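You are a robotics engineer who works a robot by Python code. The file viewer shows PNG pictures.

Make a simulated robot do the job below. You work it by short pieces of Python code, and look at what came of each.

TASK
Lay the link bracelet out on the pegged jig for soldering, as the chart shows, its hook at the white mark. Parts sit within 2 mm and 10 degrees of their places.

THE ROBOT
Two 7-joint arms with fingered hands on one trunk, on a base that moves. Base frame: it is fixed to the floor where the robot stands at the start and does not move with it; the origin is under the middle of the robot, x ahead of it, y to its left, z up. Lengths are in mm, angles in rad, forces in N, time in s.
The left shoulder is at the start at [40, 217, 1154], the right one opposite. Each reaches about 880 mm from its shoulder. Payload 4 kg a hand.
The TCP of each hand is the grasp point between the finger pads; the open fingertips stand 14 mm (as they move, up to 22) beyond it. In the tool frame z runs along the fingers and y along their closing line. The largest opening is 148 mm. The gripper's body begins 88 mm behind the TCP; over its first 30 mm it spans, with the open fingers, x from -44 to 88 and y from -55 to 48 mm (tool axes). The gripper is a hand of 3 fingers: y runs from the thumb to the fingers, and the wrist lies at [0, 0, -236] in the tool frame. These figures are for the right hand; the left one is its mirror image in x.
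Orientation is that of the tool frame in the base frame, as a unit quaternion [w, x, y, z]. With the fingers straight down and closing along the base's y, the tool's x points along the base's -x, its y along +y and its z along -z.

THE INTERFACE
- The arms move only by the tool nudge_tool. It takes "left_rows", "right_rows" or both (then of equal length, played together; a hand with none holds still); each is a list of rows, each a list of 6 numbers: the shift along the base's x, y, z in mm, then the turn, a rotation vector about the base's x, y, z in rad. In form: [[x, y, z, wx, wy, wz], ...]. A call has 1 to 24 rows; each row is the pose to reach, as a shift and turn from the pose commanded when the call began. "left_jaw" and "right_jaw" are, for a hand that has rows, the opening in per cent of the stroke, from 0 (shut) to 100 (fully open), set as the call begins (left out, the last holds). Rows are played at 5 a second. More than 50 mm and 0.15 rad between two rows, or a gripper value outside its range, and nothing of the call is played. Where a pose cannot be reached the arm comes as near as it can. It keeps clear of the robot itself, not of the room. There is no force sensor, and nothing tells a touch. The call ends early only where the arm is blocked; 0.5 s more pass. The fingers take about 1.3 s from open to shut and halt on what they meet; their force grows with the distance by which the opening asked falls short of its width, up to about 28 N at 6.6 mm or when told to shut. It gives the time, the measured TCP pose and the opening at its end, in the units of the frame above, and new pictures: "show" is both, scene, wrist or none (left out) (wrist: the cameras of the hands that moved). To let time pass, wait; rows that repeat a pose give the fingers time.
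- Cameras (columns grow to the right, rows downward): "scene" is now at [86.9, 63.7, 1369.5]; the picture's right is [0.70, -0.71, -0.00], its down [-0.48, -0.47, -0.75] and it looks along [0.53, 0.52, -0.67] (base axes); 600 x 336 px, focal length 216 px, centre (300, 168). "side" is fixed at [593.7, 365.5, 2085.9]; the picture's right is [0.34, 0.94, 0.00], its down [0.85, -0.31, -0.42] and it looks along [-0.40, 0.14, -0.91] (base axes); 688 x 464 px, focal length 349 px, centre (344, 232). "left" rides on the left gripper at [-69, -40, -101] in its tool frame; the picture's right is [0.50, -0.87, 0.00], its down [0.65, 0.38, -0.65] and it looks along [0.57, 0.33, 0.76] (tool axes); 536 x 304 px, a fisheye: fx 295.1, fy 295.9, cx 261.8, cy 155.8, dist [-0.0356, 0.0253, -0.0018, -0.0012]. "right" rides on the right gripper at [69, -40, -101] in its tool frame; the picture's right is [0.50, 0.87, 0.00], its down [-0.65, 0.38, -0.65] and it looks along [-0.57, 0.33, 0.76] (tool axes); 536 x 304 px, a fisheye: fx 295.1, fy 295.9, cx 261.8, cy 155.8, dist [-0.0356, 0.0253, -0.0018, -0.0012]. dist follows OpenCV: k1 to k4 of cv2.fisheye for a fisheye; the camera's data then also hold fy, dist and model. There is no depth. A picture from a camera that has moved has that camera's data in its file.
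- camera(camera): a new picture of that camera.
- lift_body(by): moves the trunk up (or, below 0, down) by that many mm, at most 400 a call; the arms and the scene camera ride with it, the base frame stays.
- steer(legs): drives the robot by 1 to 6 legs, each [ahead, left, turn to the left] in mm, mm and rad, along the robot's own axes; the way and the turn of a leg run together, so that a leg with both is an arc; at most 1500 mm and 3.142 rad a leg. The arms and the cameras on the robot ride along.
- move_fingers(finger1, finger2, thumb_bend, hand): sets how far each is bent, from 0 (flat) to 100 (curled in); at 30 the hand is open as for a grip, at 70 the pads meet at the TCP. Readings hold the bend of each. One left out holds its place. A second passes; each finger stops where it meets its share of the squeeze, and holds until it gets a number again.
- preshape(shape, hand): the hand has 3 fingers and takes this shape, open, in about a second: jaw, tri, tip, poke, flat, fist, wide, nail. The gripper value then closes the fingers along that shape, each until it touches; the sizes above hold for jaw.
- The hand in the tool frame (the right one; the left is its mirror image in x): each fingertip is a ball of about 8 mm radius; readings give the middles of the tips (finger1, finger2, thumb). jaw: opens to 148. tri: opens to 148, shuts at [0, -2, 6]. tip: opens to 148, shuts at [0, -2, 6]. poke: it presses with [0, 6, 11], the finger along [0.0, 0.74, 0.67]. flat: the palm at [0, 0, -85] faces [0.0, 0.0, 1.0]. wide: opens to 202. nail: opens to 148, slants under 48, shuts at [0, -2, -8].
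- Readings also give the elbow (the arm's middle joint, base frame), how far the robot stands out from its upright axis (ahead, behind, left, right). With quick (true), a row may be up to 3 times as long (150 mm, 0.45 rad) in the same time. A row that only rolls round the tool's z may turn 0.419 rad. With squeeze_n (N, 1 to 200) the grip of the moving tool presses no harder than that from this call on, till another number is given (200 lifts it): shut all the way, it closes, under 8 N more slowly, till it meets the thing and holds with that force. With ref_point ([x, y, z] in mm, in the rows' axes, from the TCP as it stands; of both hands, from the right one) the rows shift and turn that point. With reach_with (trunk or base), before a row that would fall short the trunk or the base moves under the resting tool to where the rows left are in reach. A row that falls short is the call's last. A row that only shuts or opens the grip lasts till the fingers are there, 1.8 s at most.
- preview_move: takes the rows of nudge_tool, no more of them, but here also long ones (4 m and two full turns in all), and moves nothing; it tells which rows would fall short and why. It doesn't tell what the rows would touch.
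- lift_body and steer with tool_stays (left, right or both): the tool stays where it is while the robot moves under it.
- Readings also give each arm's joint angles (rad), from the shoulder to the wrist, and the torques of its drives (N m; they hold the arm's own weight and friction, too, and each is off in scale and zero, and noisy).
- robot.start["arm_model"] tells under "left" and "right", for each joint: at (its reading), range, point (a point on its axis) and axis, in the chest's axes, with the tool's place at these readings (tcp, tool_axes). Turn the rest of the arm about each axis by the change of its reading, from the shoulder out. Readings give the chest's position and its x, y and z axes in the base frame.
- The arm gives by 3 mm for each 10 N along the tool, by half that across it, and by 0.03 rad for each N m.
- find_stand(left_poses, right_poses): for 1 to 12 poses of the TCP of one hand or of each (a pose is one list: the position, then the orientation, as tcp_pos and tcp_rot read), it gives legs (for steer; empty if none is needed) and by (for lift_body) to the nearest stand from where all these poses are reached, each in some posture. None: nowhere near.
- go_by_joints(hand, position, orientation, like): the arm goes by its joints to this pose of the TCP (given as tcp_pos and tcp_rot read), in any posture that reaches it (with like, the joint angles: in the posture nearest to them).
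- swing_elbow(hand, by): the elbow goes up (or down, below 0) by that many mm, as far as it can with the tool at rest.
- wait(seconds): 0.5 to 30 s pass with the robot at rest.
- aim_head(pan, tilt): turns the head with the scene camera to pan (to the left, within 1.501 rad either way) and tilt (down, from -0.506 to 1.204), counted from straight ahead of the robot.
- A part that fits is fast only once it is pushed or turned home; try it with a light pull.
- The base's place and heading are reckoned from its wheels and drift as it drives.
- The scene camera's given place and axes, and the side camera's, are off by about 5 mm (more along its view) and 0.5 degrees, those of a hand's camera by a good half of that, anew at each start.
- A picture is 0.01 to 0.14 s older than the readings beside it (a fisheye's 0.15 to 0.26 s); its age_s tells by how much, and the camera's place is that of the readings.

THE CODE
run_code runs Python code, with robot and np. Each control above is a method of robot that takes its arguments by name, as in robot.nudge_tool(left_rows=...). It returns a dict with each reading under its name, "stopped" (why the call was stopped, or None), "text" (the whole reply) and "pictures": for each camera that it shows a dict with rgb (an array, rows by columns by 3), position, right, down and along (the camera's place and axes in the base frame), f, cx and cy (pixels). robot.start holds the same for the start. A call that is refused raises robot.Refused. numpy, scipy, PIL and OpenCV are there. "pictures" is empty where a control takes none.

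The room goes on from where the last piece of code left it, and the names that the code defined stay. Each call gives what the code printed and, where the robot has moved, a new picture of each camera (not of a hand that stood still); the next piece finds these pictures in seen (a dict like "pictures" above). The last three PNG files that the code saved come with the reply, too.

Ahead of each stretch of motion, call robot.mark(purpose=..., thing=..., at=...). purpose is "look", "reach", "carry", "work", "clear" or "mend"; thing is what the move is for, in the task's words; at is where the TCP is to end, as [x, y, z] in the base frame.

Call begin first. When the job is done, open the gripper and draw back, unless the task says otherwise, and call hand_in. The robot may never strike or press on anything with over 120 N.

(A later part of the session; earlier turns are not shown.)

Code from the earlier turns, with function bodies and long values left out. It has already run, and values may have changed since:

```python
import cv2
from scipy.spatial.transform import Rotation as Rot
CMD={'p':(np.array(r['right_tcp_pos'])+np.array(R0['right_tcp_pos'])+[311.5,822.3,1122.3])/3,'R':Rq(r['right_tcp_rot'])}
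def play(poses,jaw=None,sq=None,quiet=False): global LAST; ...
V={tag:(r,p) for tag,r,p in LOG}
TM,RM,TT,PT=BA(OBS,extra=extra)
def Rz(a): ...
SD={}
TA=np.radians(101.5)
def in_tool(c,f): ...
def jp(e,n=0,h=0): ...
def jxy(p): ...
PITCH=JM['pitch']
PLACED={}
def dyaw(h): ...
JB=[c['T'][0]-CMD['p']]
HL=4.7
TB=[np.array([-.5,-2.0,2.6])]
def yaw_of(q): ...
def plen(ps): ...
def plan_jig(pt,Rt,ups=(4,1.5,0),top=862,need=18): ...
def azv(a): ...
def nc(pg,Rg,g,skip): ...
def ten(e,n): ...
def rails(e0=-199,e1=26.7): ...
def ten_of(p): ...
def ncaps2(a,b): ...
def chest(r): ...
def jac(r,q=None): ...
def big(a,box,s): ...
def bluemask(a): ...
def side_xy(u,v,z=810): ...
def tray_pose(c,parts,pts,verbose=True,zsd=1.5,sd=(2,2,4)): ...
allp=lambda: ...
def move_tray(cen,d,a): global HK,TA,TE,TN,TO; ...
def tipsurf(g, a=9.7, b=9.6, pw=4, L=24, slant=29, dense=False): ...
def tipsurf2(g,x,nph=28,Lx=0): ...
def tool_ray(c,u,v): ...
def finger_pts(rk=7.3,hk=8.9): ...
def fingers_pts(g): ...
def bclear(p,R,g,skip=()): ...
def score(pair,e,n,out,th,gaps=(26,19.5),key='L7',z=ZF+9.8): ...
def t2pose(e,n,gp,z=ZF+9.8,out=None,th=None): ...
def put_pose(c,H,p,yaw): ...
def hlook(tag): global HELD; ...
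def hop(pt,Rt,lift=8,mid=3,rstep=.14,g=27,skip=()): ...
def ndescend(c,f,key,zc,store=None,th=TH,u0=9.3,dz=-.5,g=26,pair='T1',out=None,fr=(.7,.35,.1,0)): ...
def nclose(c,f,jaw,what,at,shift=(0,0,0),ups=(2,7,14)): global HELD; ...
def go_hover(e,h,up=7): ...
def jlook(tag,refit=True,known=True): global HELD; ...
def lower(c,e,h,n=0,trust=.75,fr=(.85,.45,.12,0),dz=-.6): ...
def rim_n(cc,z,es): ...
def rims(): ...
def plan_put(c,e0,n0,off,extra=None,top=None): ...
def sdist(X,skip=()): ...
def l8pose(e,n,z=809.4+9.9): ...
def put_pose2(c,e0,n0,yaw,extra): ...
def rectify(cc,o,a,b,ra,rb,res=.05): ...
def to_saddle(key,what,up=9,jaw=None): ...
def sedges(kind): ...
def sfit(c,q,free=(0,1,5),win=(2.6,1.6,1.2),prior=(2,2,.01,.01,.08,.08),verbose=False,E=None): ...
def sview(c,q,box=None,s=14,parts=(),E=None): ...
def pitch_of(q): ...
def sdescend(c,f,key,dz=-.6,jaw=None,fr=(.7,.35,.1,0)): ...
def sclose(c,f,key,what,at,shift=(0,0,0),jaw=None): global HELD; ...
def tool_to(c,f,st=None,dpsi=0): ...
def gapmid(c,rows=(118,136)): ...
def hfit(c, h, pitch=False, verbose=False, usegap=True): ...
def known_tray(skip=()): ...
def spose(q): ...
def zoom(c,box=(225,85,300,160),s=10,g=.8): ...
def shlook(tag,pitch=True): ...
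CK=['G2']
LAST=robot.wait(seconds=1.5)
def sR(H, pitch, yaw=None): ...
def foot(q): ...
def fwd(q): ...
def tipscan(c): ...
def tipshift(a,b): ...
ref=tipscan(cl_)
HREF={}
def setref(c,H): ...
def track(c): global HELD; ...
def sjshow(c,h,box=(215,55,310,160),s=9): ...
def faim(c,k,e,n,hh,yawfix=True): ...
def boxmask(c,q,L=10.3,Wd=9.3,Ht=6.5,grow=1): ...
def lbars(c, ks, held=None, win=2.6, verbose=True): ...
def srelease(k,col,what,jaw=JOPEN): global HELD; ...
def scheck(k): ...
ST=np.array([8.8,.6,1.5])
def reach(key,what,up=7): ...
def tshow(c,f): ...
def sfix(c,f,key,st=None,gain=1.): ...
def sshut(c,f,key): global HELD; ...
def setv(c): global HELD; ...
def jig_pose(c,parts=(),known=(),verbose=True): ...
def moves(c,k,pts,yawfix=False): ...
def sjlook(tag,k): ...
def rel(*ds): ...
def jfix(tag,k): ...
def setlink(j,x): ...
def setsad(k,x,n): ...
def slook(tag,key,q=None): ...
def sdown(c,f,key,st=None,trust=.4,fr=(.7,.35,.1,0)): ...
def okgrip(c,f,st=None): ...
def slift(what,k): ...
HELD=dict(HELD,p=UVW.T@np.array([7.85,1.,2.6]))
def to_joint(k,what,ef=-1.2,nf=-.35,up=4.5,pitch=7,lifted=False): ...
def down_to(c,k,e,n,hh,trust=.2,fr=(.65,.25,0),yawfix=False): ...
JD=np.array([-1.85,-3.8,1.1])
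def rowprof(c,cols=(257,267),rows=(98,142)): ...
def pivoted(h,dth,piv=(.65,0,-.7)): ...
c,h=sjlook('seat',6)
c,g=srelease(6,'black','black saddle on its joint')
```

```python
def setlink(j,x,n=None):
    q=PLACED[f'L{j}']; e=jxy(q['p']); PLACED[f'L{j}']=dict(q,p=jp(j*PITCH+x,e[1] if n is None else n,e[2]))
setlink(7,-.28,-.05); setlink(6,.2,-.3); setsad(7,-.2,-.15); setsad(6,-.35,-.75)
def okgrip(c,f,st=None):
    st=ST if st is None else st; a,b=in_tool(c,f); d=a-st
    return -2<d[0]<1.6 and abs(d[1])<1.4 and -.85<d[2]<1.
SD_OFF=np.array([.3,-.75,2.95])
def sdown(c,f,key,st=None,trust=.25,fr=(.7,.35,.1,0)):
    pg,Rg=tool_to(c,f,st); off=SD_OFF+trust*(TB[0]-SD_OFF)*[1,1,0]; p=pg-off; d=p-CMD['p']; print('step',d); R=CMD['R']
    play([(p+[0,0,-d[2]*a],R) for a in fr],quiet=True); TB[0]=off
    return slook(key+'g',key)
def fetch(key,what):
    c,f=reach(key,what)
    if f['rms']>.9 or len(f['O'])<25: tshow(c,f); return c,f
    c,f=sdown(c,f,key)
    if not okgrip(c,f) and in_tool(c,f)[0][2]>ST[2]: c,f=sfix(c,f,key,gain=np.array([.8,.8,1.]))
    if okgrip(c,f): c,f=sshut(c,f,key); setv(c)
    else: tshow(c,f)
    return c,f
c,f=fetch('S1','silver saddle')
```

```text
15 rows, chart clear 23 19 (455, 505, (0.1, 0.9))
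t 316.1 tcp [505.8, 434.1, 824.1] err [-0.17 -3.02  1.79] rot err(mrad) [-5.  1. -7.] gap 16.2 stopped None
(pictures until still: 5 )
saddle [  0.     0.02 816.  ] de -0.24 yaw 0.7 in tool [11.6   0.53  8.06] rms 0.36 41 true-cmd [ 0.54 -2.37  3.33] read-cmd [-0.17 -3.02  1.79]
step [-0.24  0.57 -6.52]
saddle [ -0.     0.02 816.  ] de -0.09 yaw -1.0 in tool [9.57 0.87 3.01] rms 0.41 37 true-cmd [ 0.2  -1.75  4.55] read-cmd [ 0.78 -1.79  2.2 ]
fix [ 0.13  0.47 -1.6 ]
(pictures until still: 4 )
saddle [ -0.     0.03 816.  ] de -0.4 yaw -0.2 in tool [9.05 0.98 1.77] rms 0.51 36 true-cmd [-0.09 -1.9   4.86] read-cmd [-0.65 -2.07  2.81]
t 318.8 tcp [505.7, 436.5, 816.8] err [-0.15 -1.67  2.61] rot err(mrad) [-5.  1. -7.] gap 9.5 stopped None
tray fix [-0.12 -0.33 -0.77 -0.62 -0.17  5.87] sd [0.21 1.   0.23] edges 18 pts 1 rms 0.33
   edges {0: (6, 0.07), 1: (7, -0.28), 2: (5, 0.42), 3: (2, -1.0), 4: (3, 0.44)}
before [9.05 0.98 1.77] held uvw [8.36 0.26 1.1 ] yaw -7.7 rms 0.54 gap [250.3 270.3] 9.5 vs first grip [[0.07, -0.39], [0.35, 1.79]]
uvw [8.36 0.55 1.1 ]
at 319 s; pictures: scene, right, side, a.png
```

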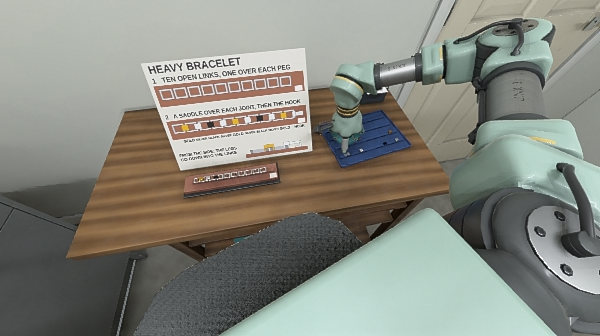

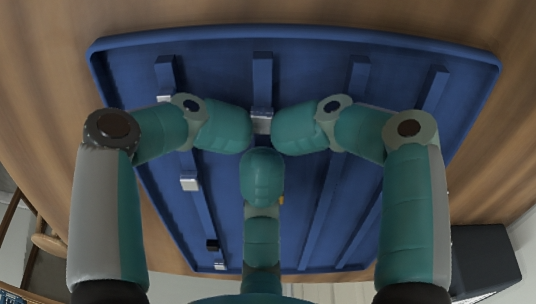

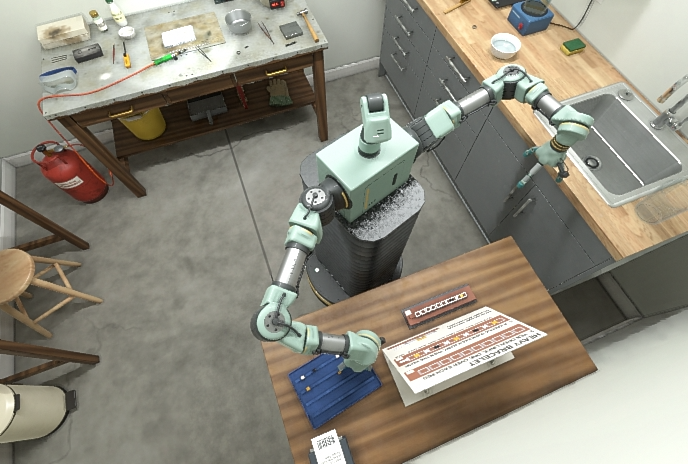

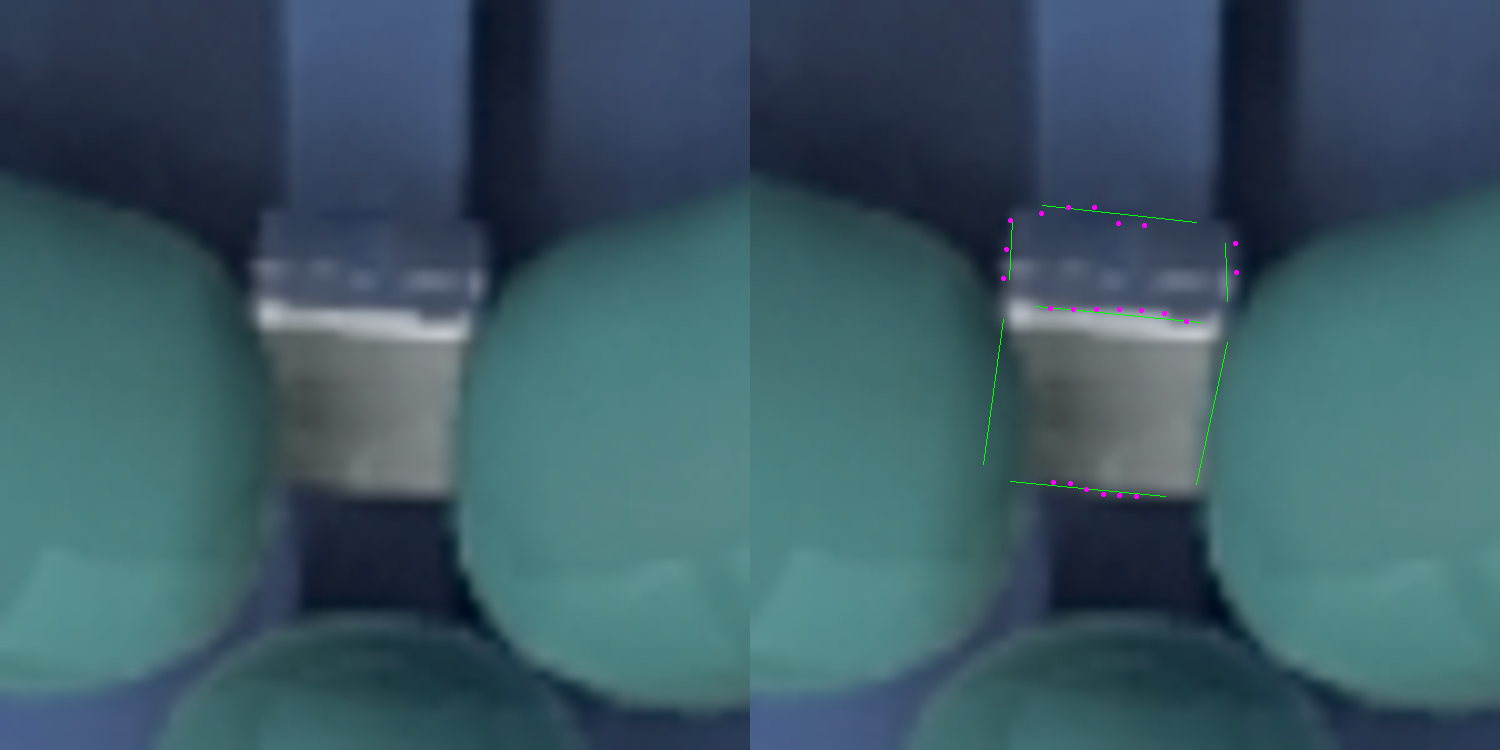

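```python
def nominal(c,key,twist):
    # the held pose: level as it stood on the rail, then twisted about the line of sight
    global HELD
    R0_=c['T'][1].T@Rz(TA); vw=HELD['p']-TM; vw/=np.linalg.norm(vw); HN[0]=R0_
    HELD=dict(HELD,R=Rot.from_rotvec(vw*np.radians(twist)).as_matrix()@R0_); setref(c,HELD)
HN=[None]
def to_joint(k,what,ef=-1.0,nf=-.35,up=4.8,pitch=7,lifted=False):
    H=dict(HELD,R=HN[0]); Rt=sR(H,pitch); hf=H['p']-6.5*H['R'][:,2]
    pt=jp((k+.5)*PITCH+ef,nf,HL+up)-Rt@hf
    if not lifted: robot.mark(purpose="carry", thing=what, at=[float(v) for v in pt-[0,0,up+3]])
    P0=CMD['p'].copy(); R0_=CMD['R'].copy(); ps=plan_jig(pt-JD,Rt)
    if not lifted: ps=[(P0+[0,0,4],R0_)]+ps
    JB[0]=JD.copy(); play(ps); SD.pop(CK[0],None)
    c,h=sjlook('hover',k); sjshow(c,h); return c,h
nominal(c,'S1',4.6)
c,h=to_joint(5,'silver saddle to its joint')
```

```text
14 rows, chart clear 24 21 (455, 505, (0.05, 0.9))
t 322.1 tcp [431.8, 816.0, 841.7] err [-0.79 -1.91  2.97] rot err(mrad) [-2. -1. -5.] gap 9.0 stopped None
   tips moved [1.01 0.31] [0.51 0.05] twist -0.7
   links seen {4: 0.62, 5: 0.15, 6: 0.03, 7: -0.11} stored {4: 0.51, 5: 0.44, 6: 0.2, 7: -0.28} true-cmd [-1.36 -5.04  2.6 ] read-cmd [-0.79 -1.91  2.97]
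foot e,n,h [-2.36  0.8   6.31] yaw -3.0 pitch 6.8 roll -2.4 opening 9.0 t 322.1
at 322 s; pictures: scene, right, side, a.png
```

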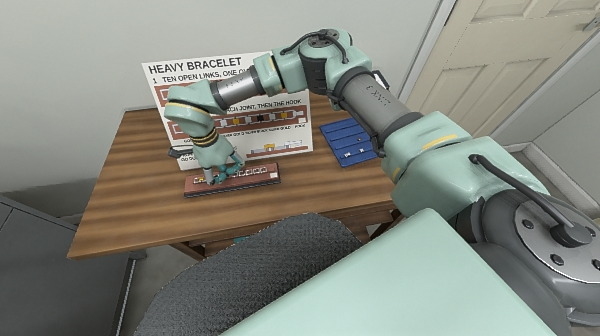

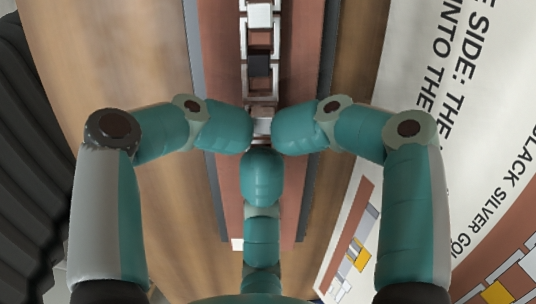

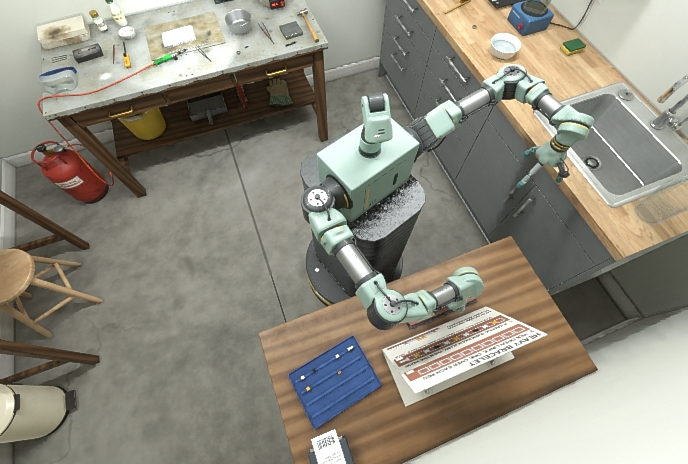

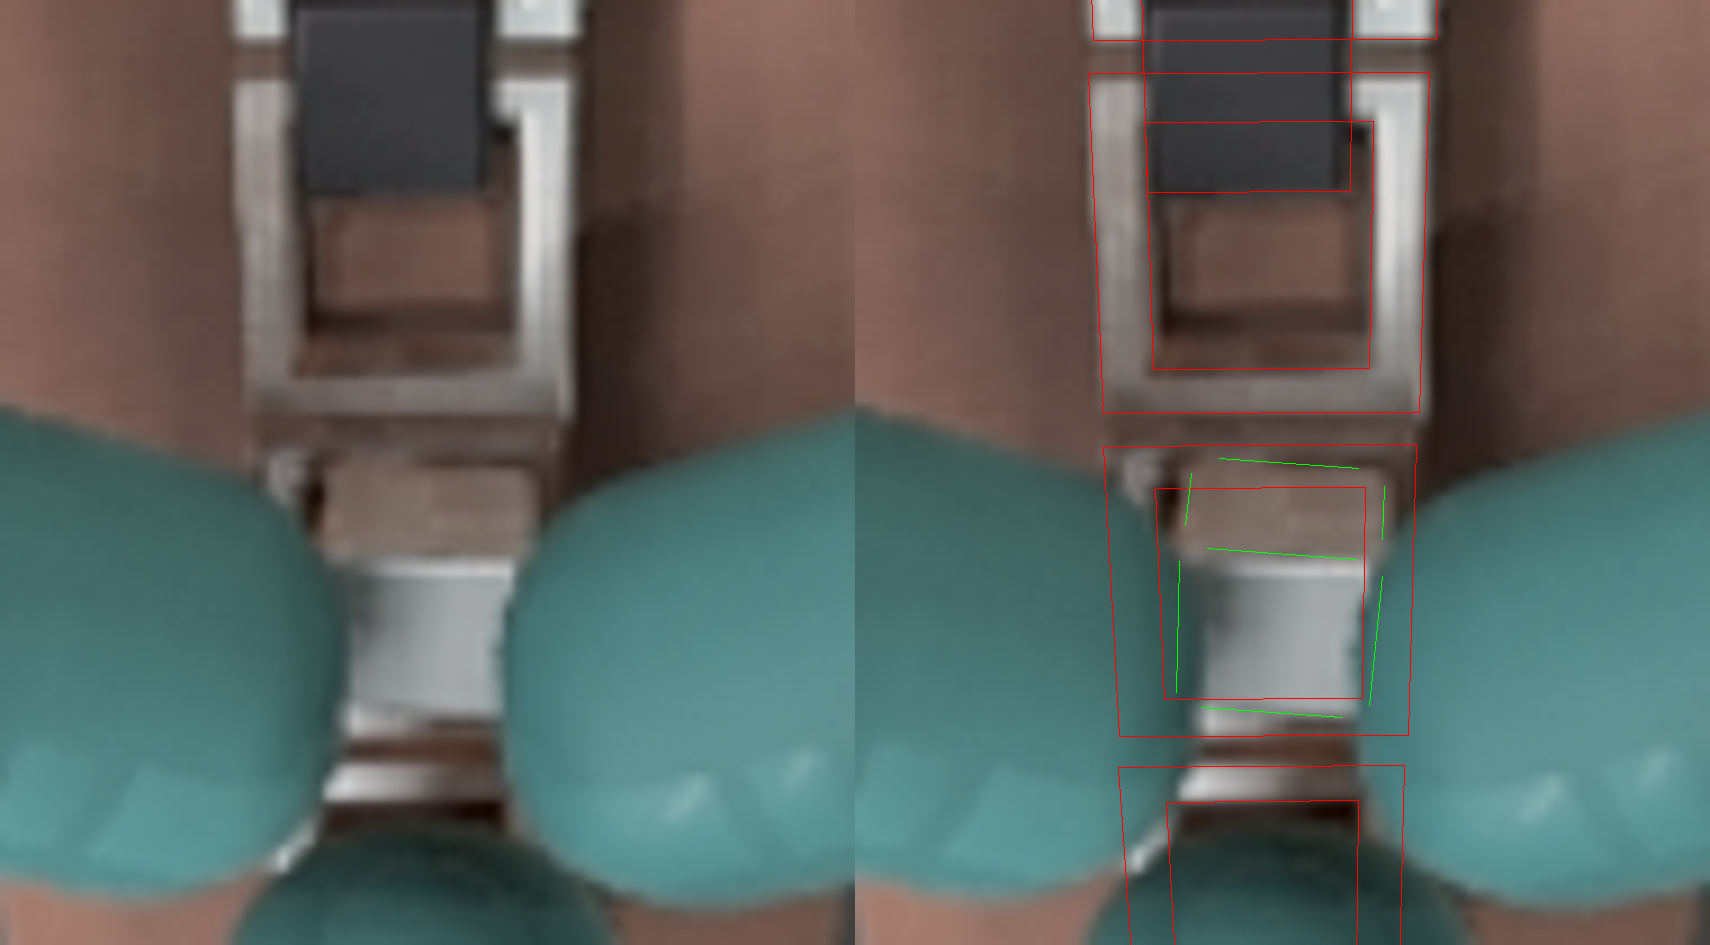

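```python
down_to(c,5,-.7,-.35,1.2,trust=.15,yawfix=True)
c,h=sjlook('near',5); sjshow(c,h)
```

```text
step e,n,h [ 0.54 -0.29 -3.84]
   tips moved [1.03 0.29] [0.59 0.05] twist -0.7
   links seen {5: 0.91, 6: 0.27, 7: -0.35} stored {5: 0.44, 6: 0.2, 7: -0.28} true-cmd [-1.84 -3.9   0.72] read-cmd [-0.78 -2.44  0.41]
foot e,n,h [-0.6 -0.4  0.6] yaw -0.1 pitch 6.9 roll -2.3 opening 9.0 t 323.1
at 323 s; pictures: scene, right, side, a.png
```

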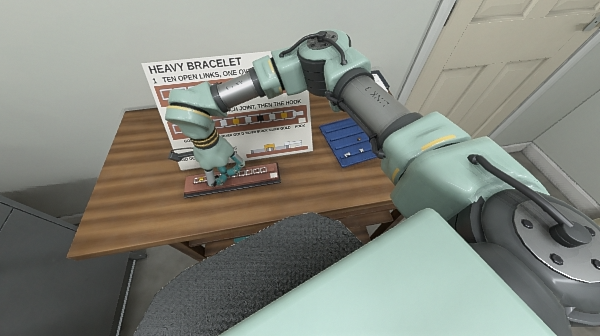

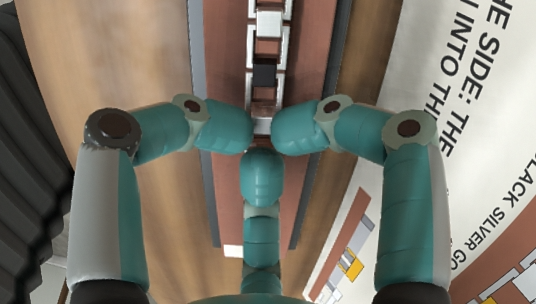

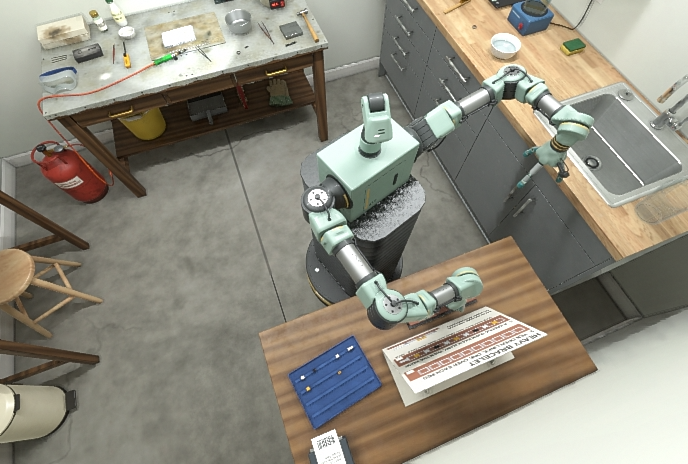

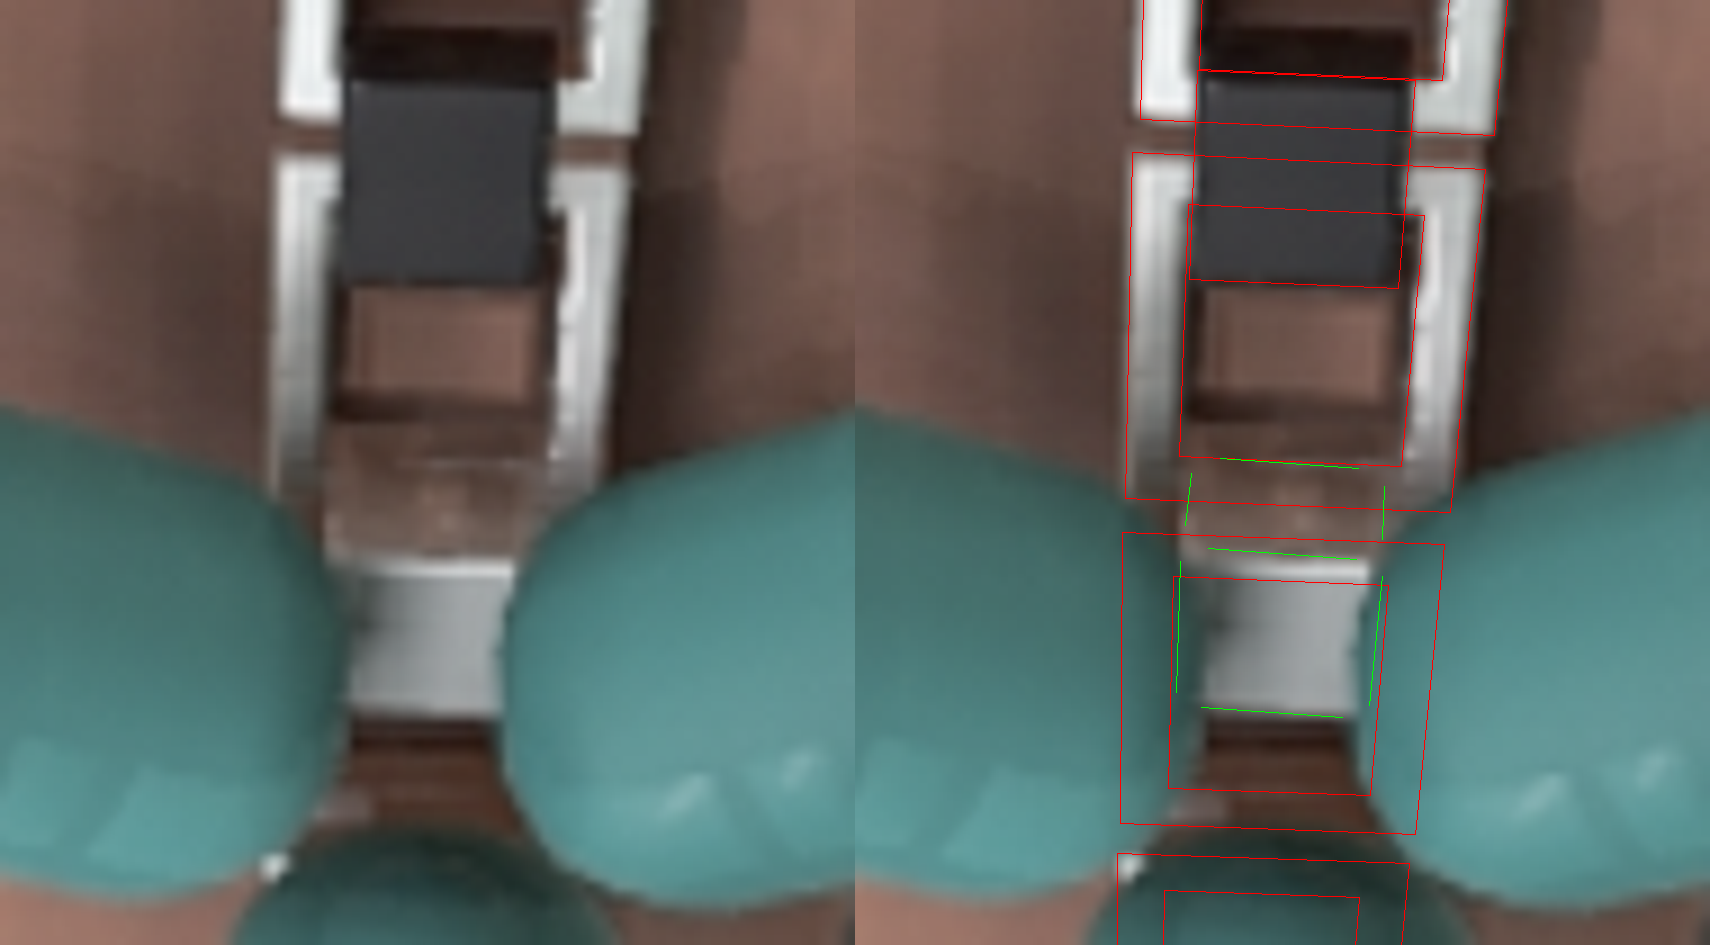

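```python
def stroke(c,k,et,nt=-.35,ht=-3.15):
    e,n,hh=c['foot']; de=et-e; dn=(nt-n)*.7; e1=max(0,min(de,-.6-e))
    z=lambda a:min(0,a-hh)
    pts=[(e1,dn,z(-.3)),(e1+(de-e1)*.6,dn,z(-.6)),(de,dn,z(-.9)),(de,dn,z(-2.)),(de,dn,z(ht))]
    if hh>1.2: pts=[(e1,dn,z(.9))]+pts
    print(np.round(pts,2).tolist()); rel(*pts)
    c,h=sjlook('seat',k); sjshow(c,h); return c,h
c,h=stroke(c,5,.35)
```

```text
[[0.0, 0.03, -0.9], [0.57, 0.03, -1.2], [0.95, 0.03, -1.5], [0.95, 0.03, -2.6], [0.95, 0.03, -3.75]]
   tips moved [1.03 0.35] [0.72 0.16] twist -0.5
   links seen {5: 1.15, 6: 0.44, 7: -0.52} stored {5: 0.44, 6: 0.2, 7: -0.28} true-cmd [-1.93 -3.65  1.8 ] read-cmd [-0.39 -3.09  1.86]
foot e,n,h [ 0.59 -0.42 -2.03] yaw -0.2 pitch 6.9 roll -2.4 opening 9.0 t 324.4
at 324 s; pictures: scene, side, a.png
```

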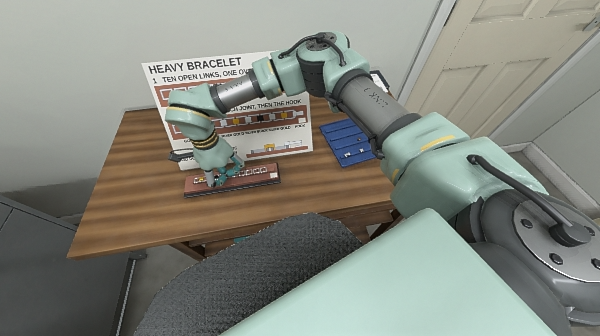

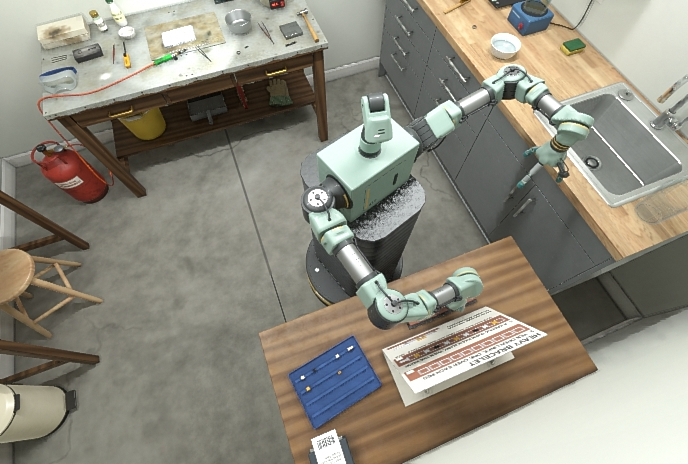

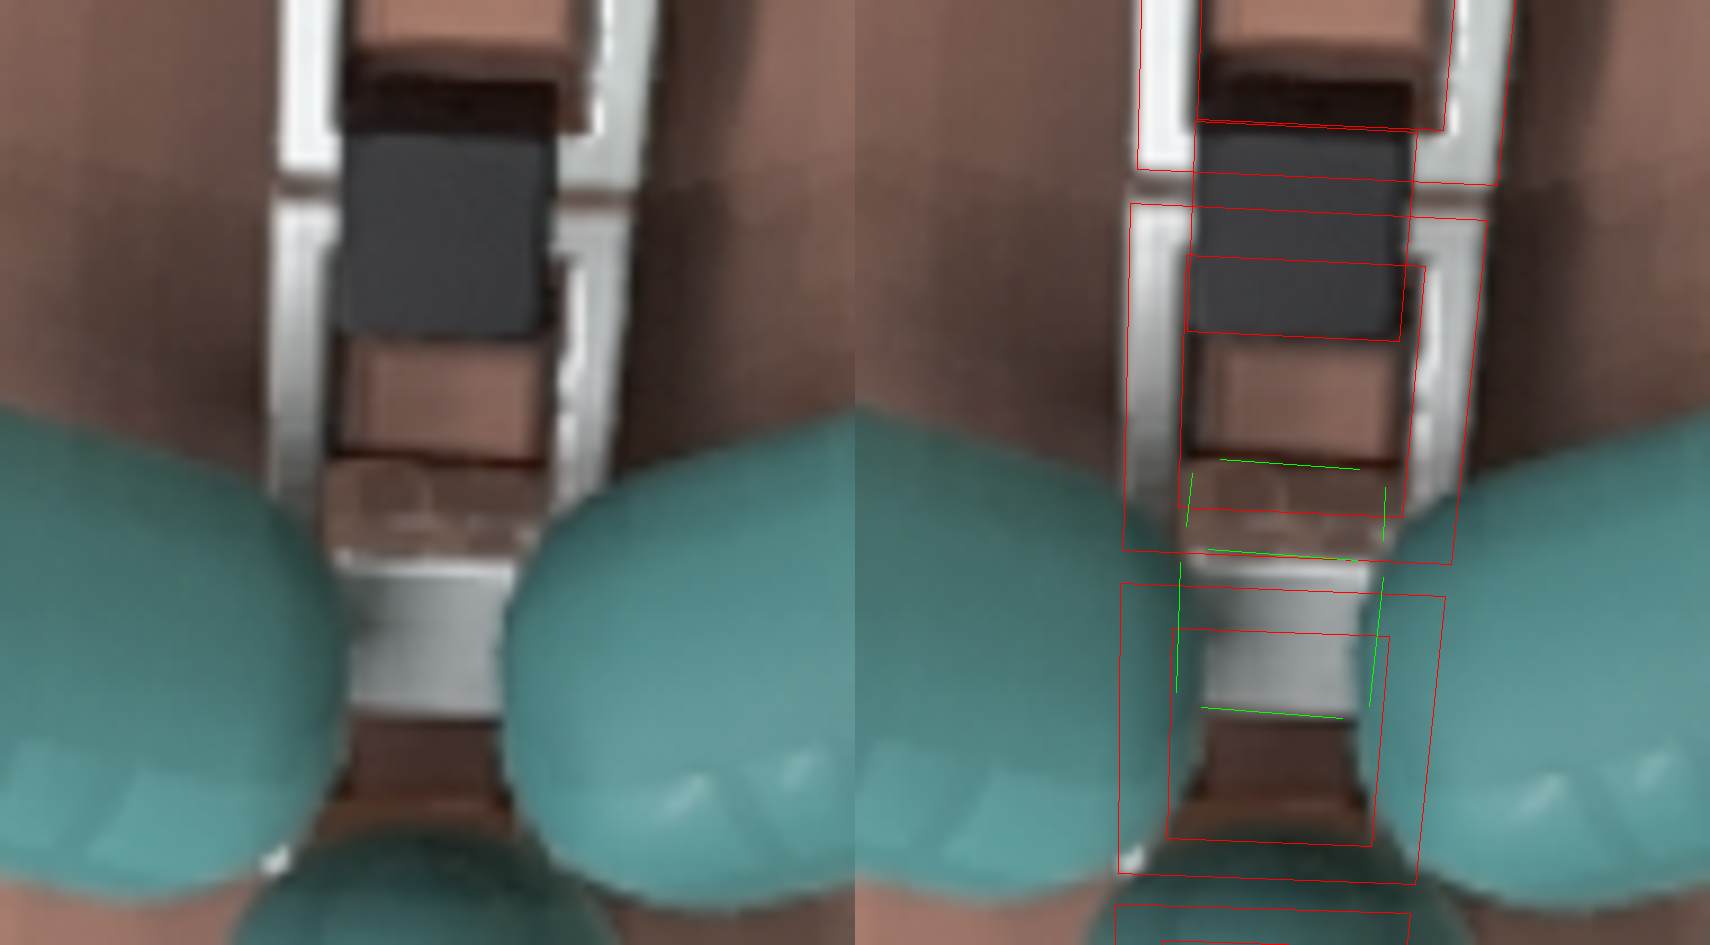

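```python
rel((-.1,0,-.9)); c,h=sjlook('seat',5)
c,g=srelease(5,'silver','silver saddle on its joint')
```

```text
tips moved [1.02 0.43] [0.74 0.23] twist -0.5
   links seen {5: 1.46, 6: 0.3, 7: -0.38} stored {5: 0.44, 6: 0.2, 7: -0.28} true-cmd [-2.09 -3.81  1.69] read-cmd [ 0.11 -1.39  2.16]
foot e,n,h [ 0.31 -0.59 -3.02] yaw -0.2 pitch 6.9 roll -2.3 opening 9.0 t 324.8
   links seen {5: 0.73, 6: -0.26, 7: -0.28} stored {5: 0.44, 6: 0.2, 7: -0.28}
   edges {0: (7, 0.11), 1: (7, 0.07), 2: (7, -0.18), 3: (6, 0.39), 4: (5, -0.74)}
saddle 5 at [-0.11 -0.7   8.  ] yaw 4.4 rms 0.49
at 326 s; pictures: scene, right, side, a.png
```

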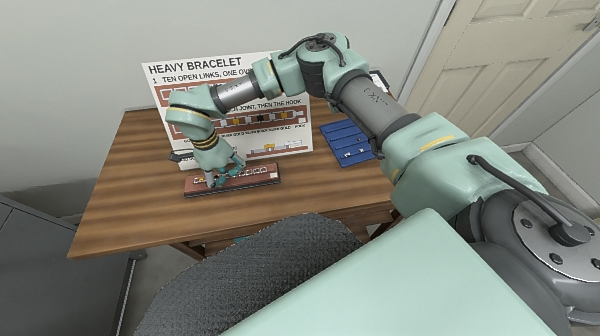

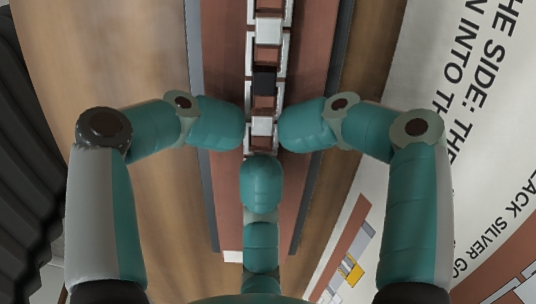

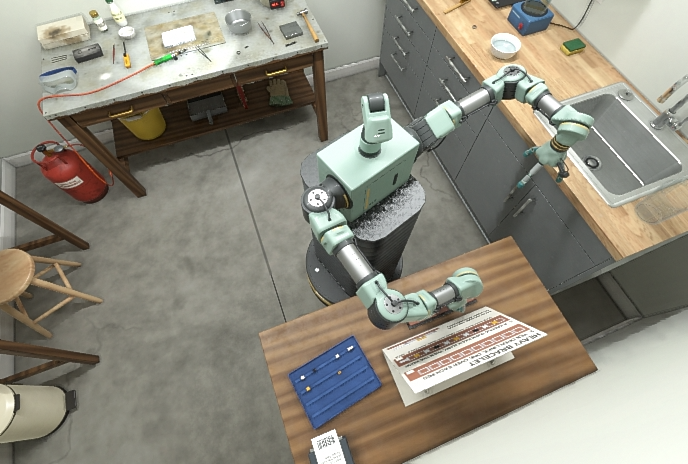

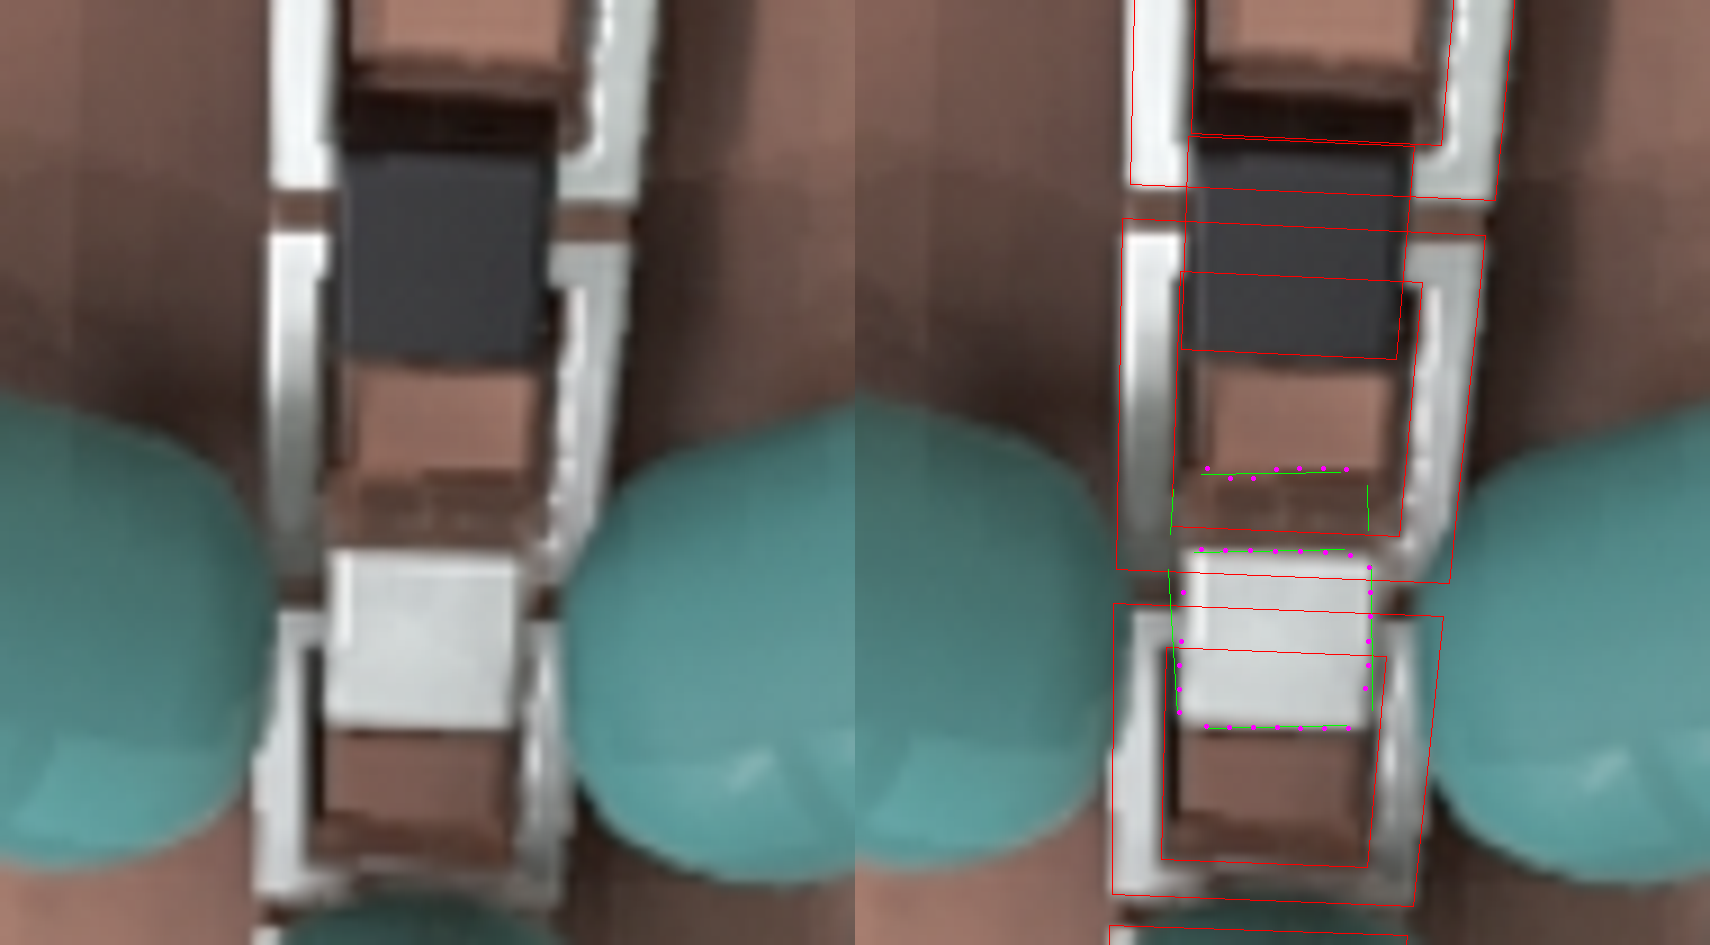

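```python
setlink(6,-.26); setlink(5,.3); setsad(5,-.1,-.5); setsad(6,-.55,-.65)
_sshut=sshut
def sshut(c,f,key):
    c1,g=_sshut(c,f,key); yw=(np.degrees(yaw_of(g)-TA)+90)%180-90
    (a,_,_),(b,_,_)=tipshift(ref,HREF['scan']); tw=.5*(-yw*.73)+.5*np.degrees((b[1]-a[1]-1.1)/21.9)
    nominal(c1,key,tw); print('twist',round(tw,1)); return c1,g
c,f=fetch('G3','gold saddle')
```

```text
18 rows, chart clear 29 27 (455, 505, (0.1, 0.9))
t 330.8 tcp [538.3, 260.9, 823.0] err [-0.97 -1.37  0.69] rot err(mrad) [-2.  1. -2.] gap 16.8 stopped None
saddle [-178.     -0.16  816.  ] de -1.24 yaw -0.3 in tool [8.71 0.2  8.8 ] rms 0.28 41 true-cmd [0.11 0.54 3.63] read-cmd [-0.97 -1.37  0.69]
step [-0.32 -0.2  -6.54]
saddle [-178.     -0.06  816.  ] de -1.86 yaw -0.1 in tool [7.46 1.37 2.71] rms 0.3 33 true-cmd [-0.7   0.92  3.96] read-cmd [-2.05 -2.37  1.63]
fix [ 0.83 -1.07 -1.01]
(pictures until still: 4 )
saddle [-178.     -0.16  816.  ] de -1.4 yaw -1.0 in tool [7.84 0.92 1.46] rms 0.49 38 true-cmd [-1.08  1.5   3.78] read-cmd [-1.97 -1.9   1.24]
t 333.2 tcp [537.7, 259.2, 815.9] err [-2.07 -1.8   1.14] rot err(mrad) [-2.  1. -2.] gap 10.3 stopped None
tray fix [ 0.08  0.02 -0.83 -0.24 -1.09  1.96] sd [0.4  1.97 0.34] edges 22 pts 0 rms 0.89
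   edges {0: (7, -0.03), 1: (7, -0.54), 2: (7, 0.26), 3: (1, -0.95), 4: (2, 0.27)}
before [7.84 0.92 1.46] held uvw [7.18 0.81 0.71] yaw -2.5 rms 0.41 gap [252.1 270.5] 10.3 vs first grip [[0.47, -0.64], [1.29, 2.06]]
twist 3.0
uvw [7.18 0.97 0.71]
at 333 s; pictures: scene, right, side, a.png
```

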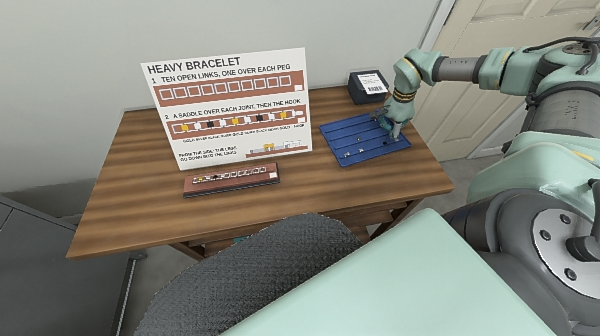

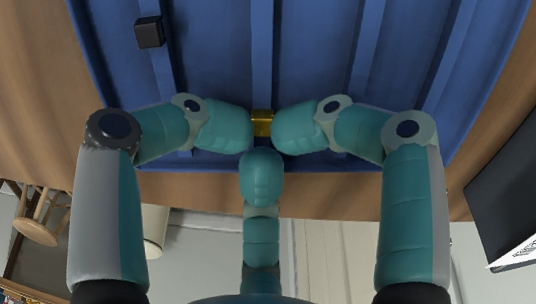

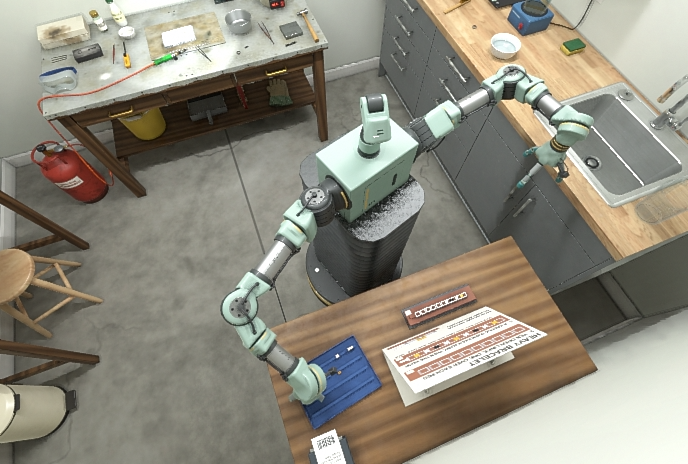

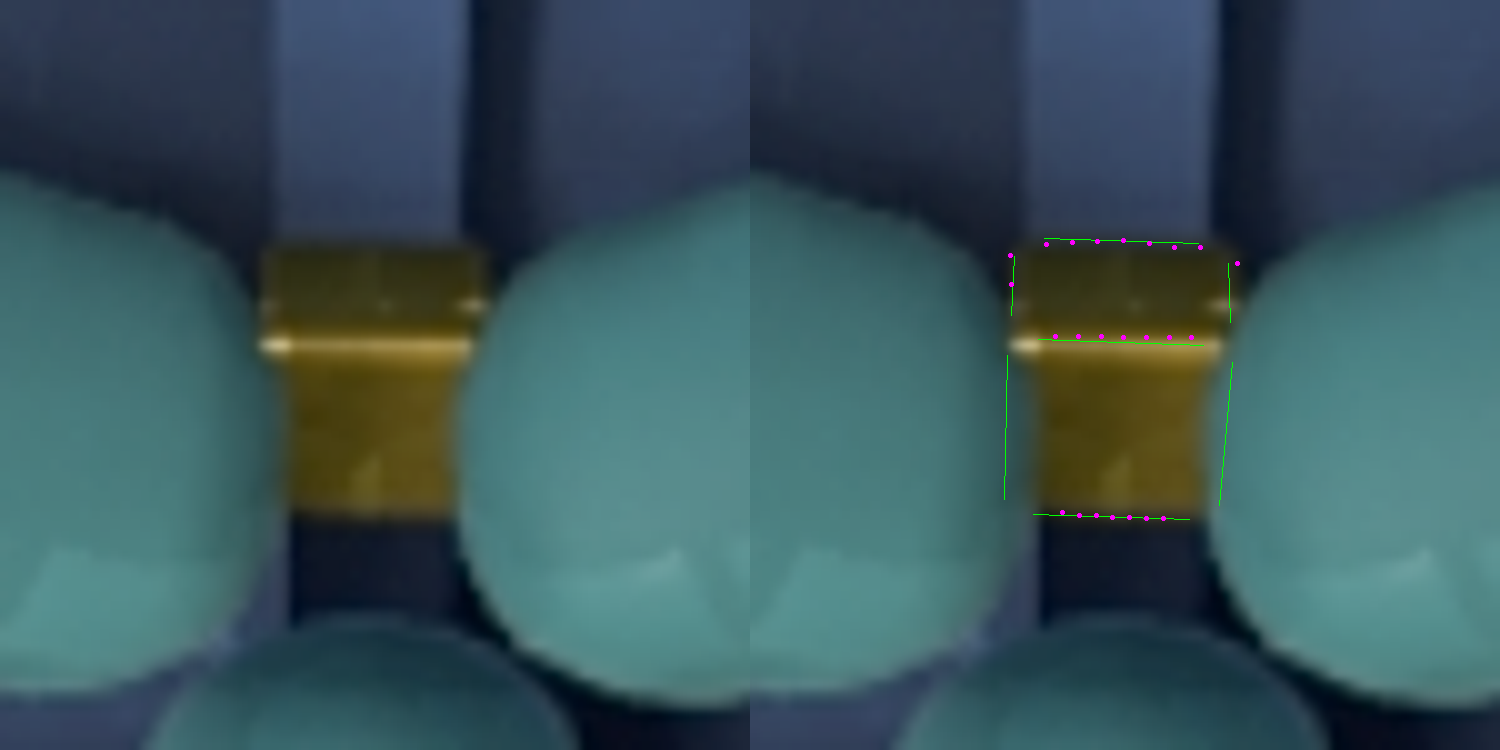

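```python
def shift_of(a,b,box):
    A=cv2.cvtColor(a[box[1]:box[3],box[0]:box[2]],cv2.COLOR_RGB2GRAY).astype(np.float32); B=cv2.cvtColor(b[box[1]:box[3],box[0]:box[2]],cv2.COLOR_RGB2GRAY).astype(np.float32)
    Wm=np.eye(2,3,dtype=np.float32); cv2.findTransformECC(A,B,Wm,cv2.MOTION_TRANSLATION,(3,60,1e-5),None,1); return np.round(Wm[:,2],2)
tg=list(V)[-2:]; a,b=V[tg[0]][1]['rgb'],V[tg[1]][1]['rgb']; print(tg,shift_of(a,b,(125,8,175,58)),shift_of(a,b,(130,160,200,180)),shift_of(a,b,(420,150,470,185)),shift_of(a,b,(460,150,530,280)))
tg=[t for t in V if 'S1' in t][-2:]; a,b=V[tg[0]][1]['rgb'],V[tg[1]][1]['rgb']; print(tg,shift_of(a,b,(80,30,130,70)),shift_of(a,b,(460,40,515,90)),shift_of(a,b,(240,15,290,65)),shift_of(a,b,(172,170,205,200)))
```

```text
['194G3g', '195G3c'] [-0.81  0.83] [-0.27  0.83] [-5.64  9.11] [0.61 1.4 ]
['185S1g', '186S1c'] [-0.55  0.66] [1.43 0.7 ] [0.47 0.69] [0.12 1.31]
at 333 s; pictures: none, as the robot has not moved
```

```python
nominal(c,'G3',1.3)
def carry(k,what,e=-.7,n=-.35):
    c,h=to_joint(k,what)
    e0,n0,h0=c['foot']
    if abs(e0)>4.5 or abs(n0)>3 or not 1.5<h0<9 or abs(dyaw(h))>7 or LAST['stopped']: return c,h
    down_to(c,k,e,n,1.25,trust=.15,yawfix=abs(dyaw(h))>1.5)
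    c,h=sjlook('near',k); sjshow(c,h); return c,h
c,h=carry(4,'gold saddle to the middle joint')
```

```text
17 rows, chart clear 30 28 (455, 505, (0.05, 0.9))
t 337.7 tcp [430.4, 796.4, 840.0] err [-2.31 -1.78  1.69] rot err(mrad) [-8.  1.  1.] gap 10.6 stopped None
   tips moved [-1.36  0.34] [-1.32  0.46] twist 0.3
   links seen {3: -0.66, 4: -0.04, 5: 0.03, 6: 0.01} stored {3: -0.09, 4: 0.51, 5: 0.3, 6: -0.26} true-cmd [-2.78 -3.94  0.92] read-cmd [-2.31 -1.78  1.69]
foot e,n,h [-1.29 -1.77  4.69] yaw -1.0 pitch 6.6 roll -0.9 opening 10.6 t 337.7
step e,n,h [ 0.49  0.62 -3.59]
   tips moved [-1.4   0.31] [-1.27  0.42] twist 0.3
   links seen {3: -0.08, 4: 0.17, 5: 0.26, 6: -0.24} stored {3: -0.09, 4: 0.51, 5: 0.3, 6: -0.26} true-cmd [-2.53 -4.89  2.93] read-cmd [-0.92 -1.29  3.08]
foot e,n,h [-1.74 -0.93  3.09] yaw -1.0 pitch 6.6 roll -0.9 opening 10.6 t 338.5
at 339 s; pictures: scene, right, side, a.png
```

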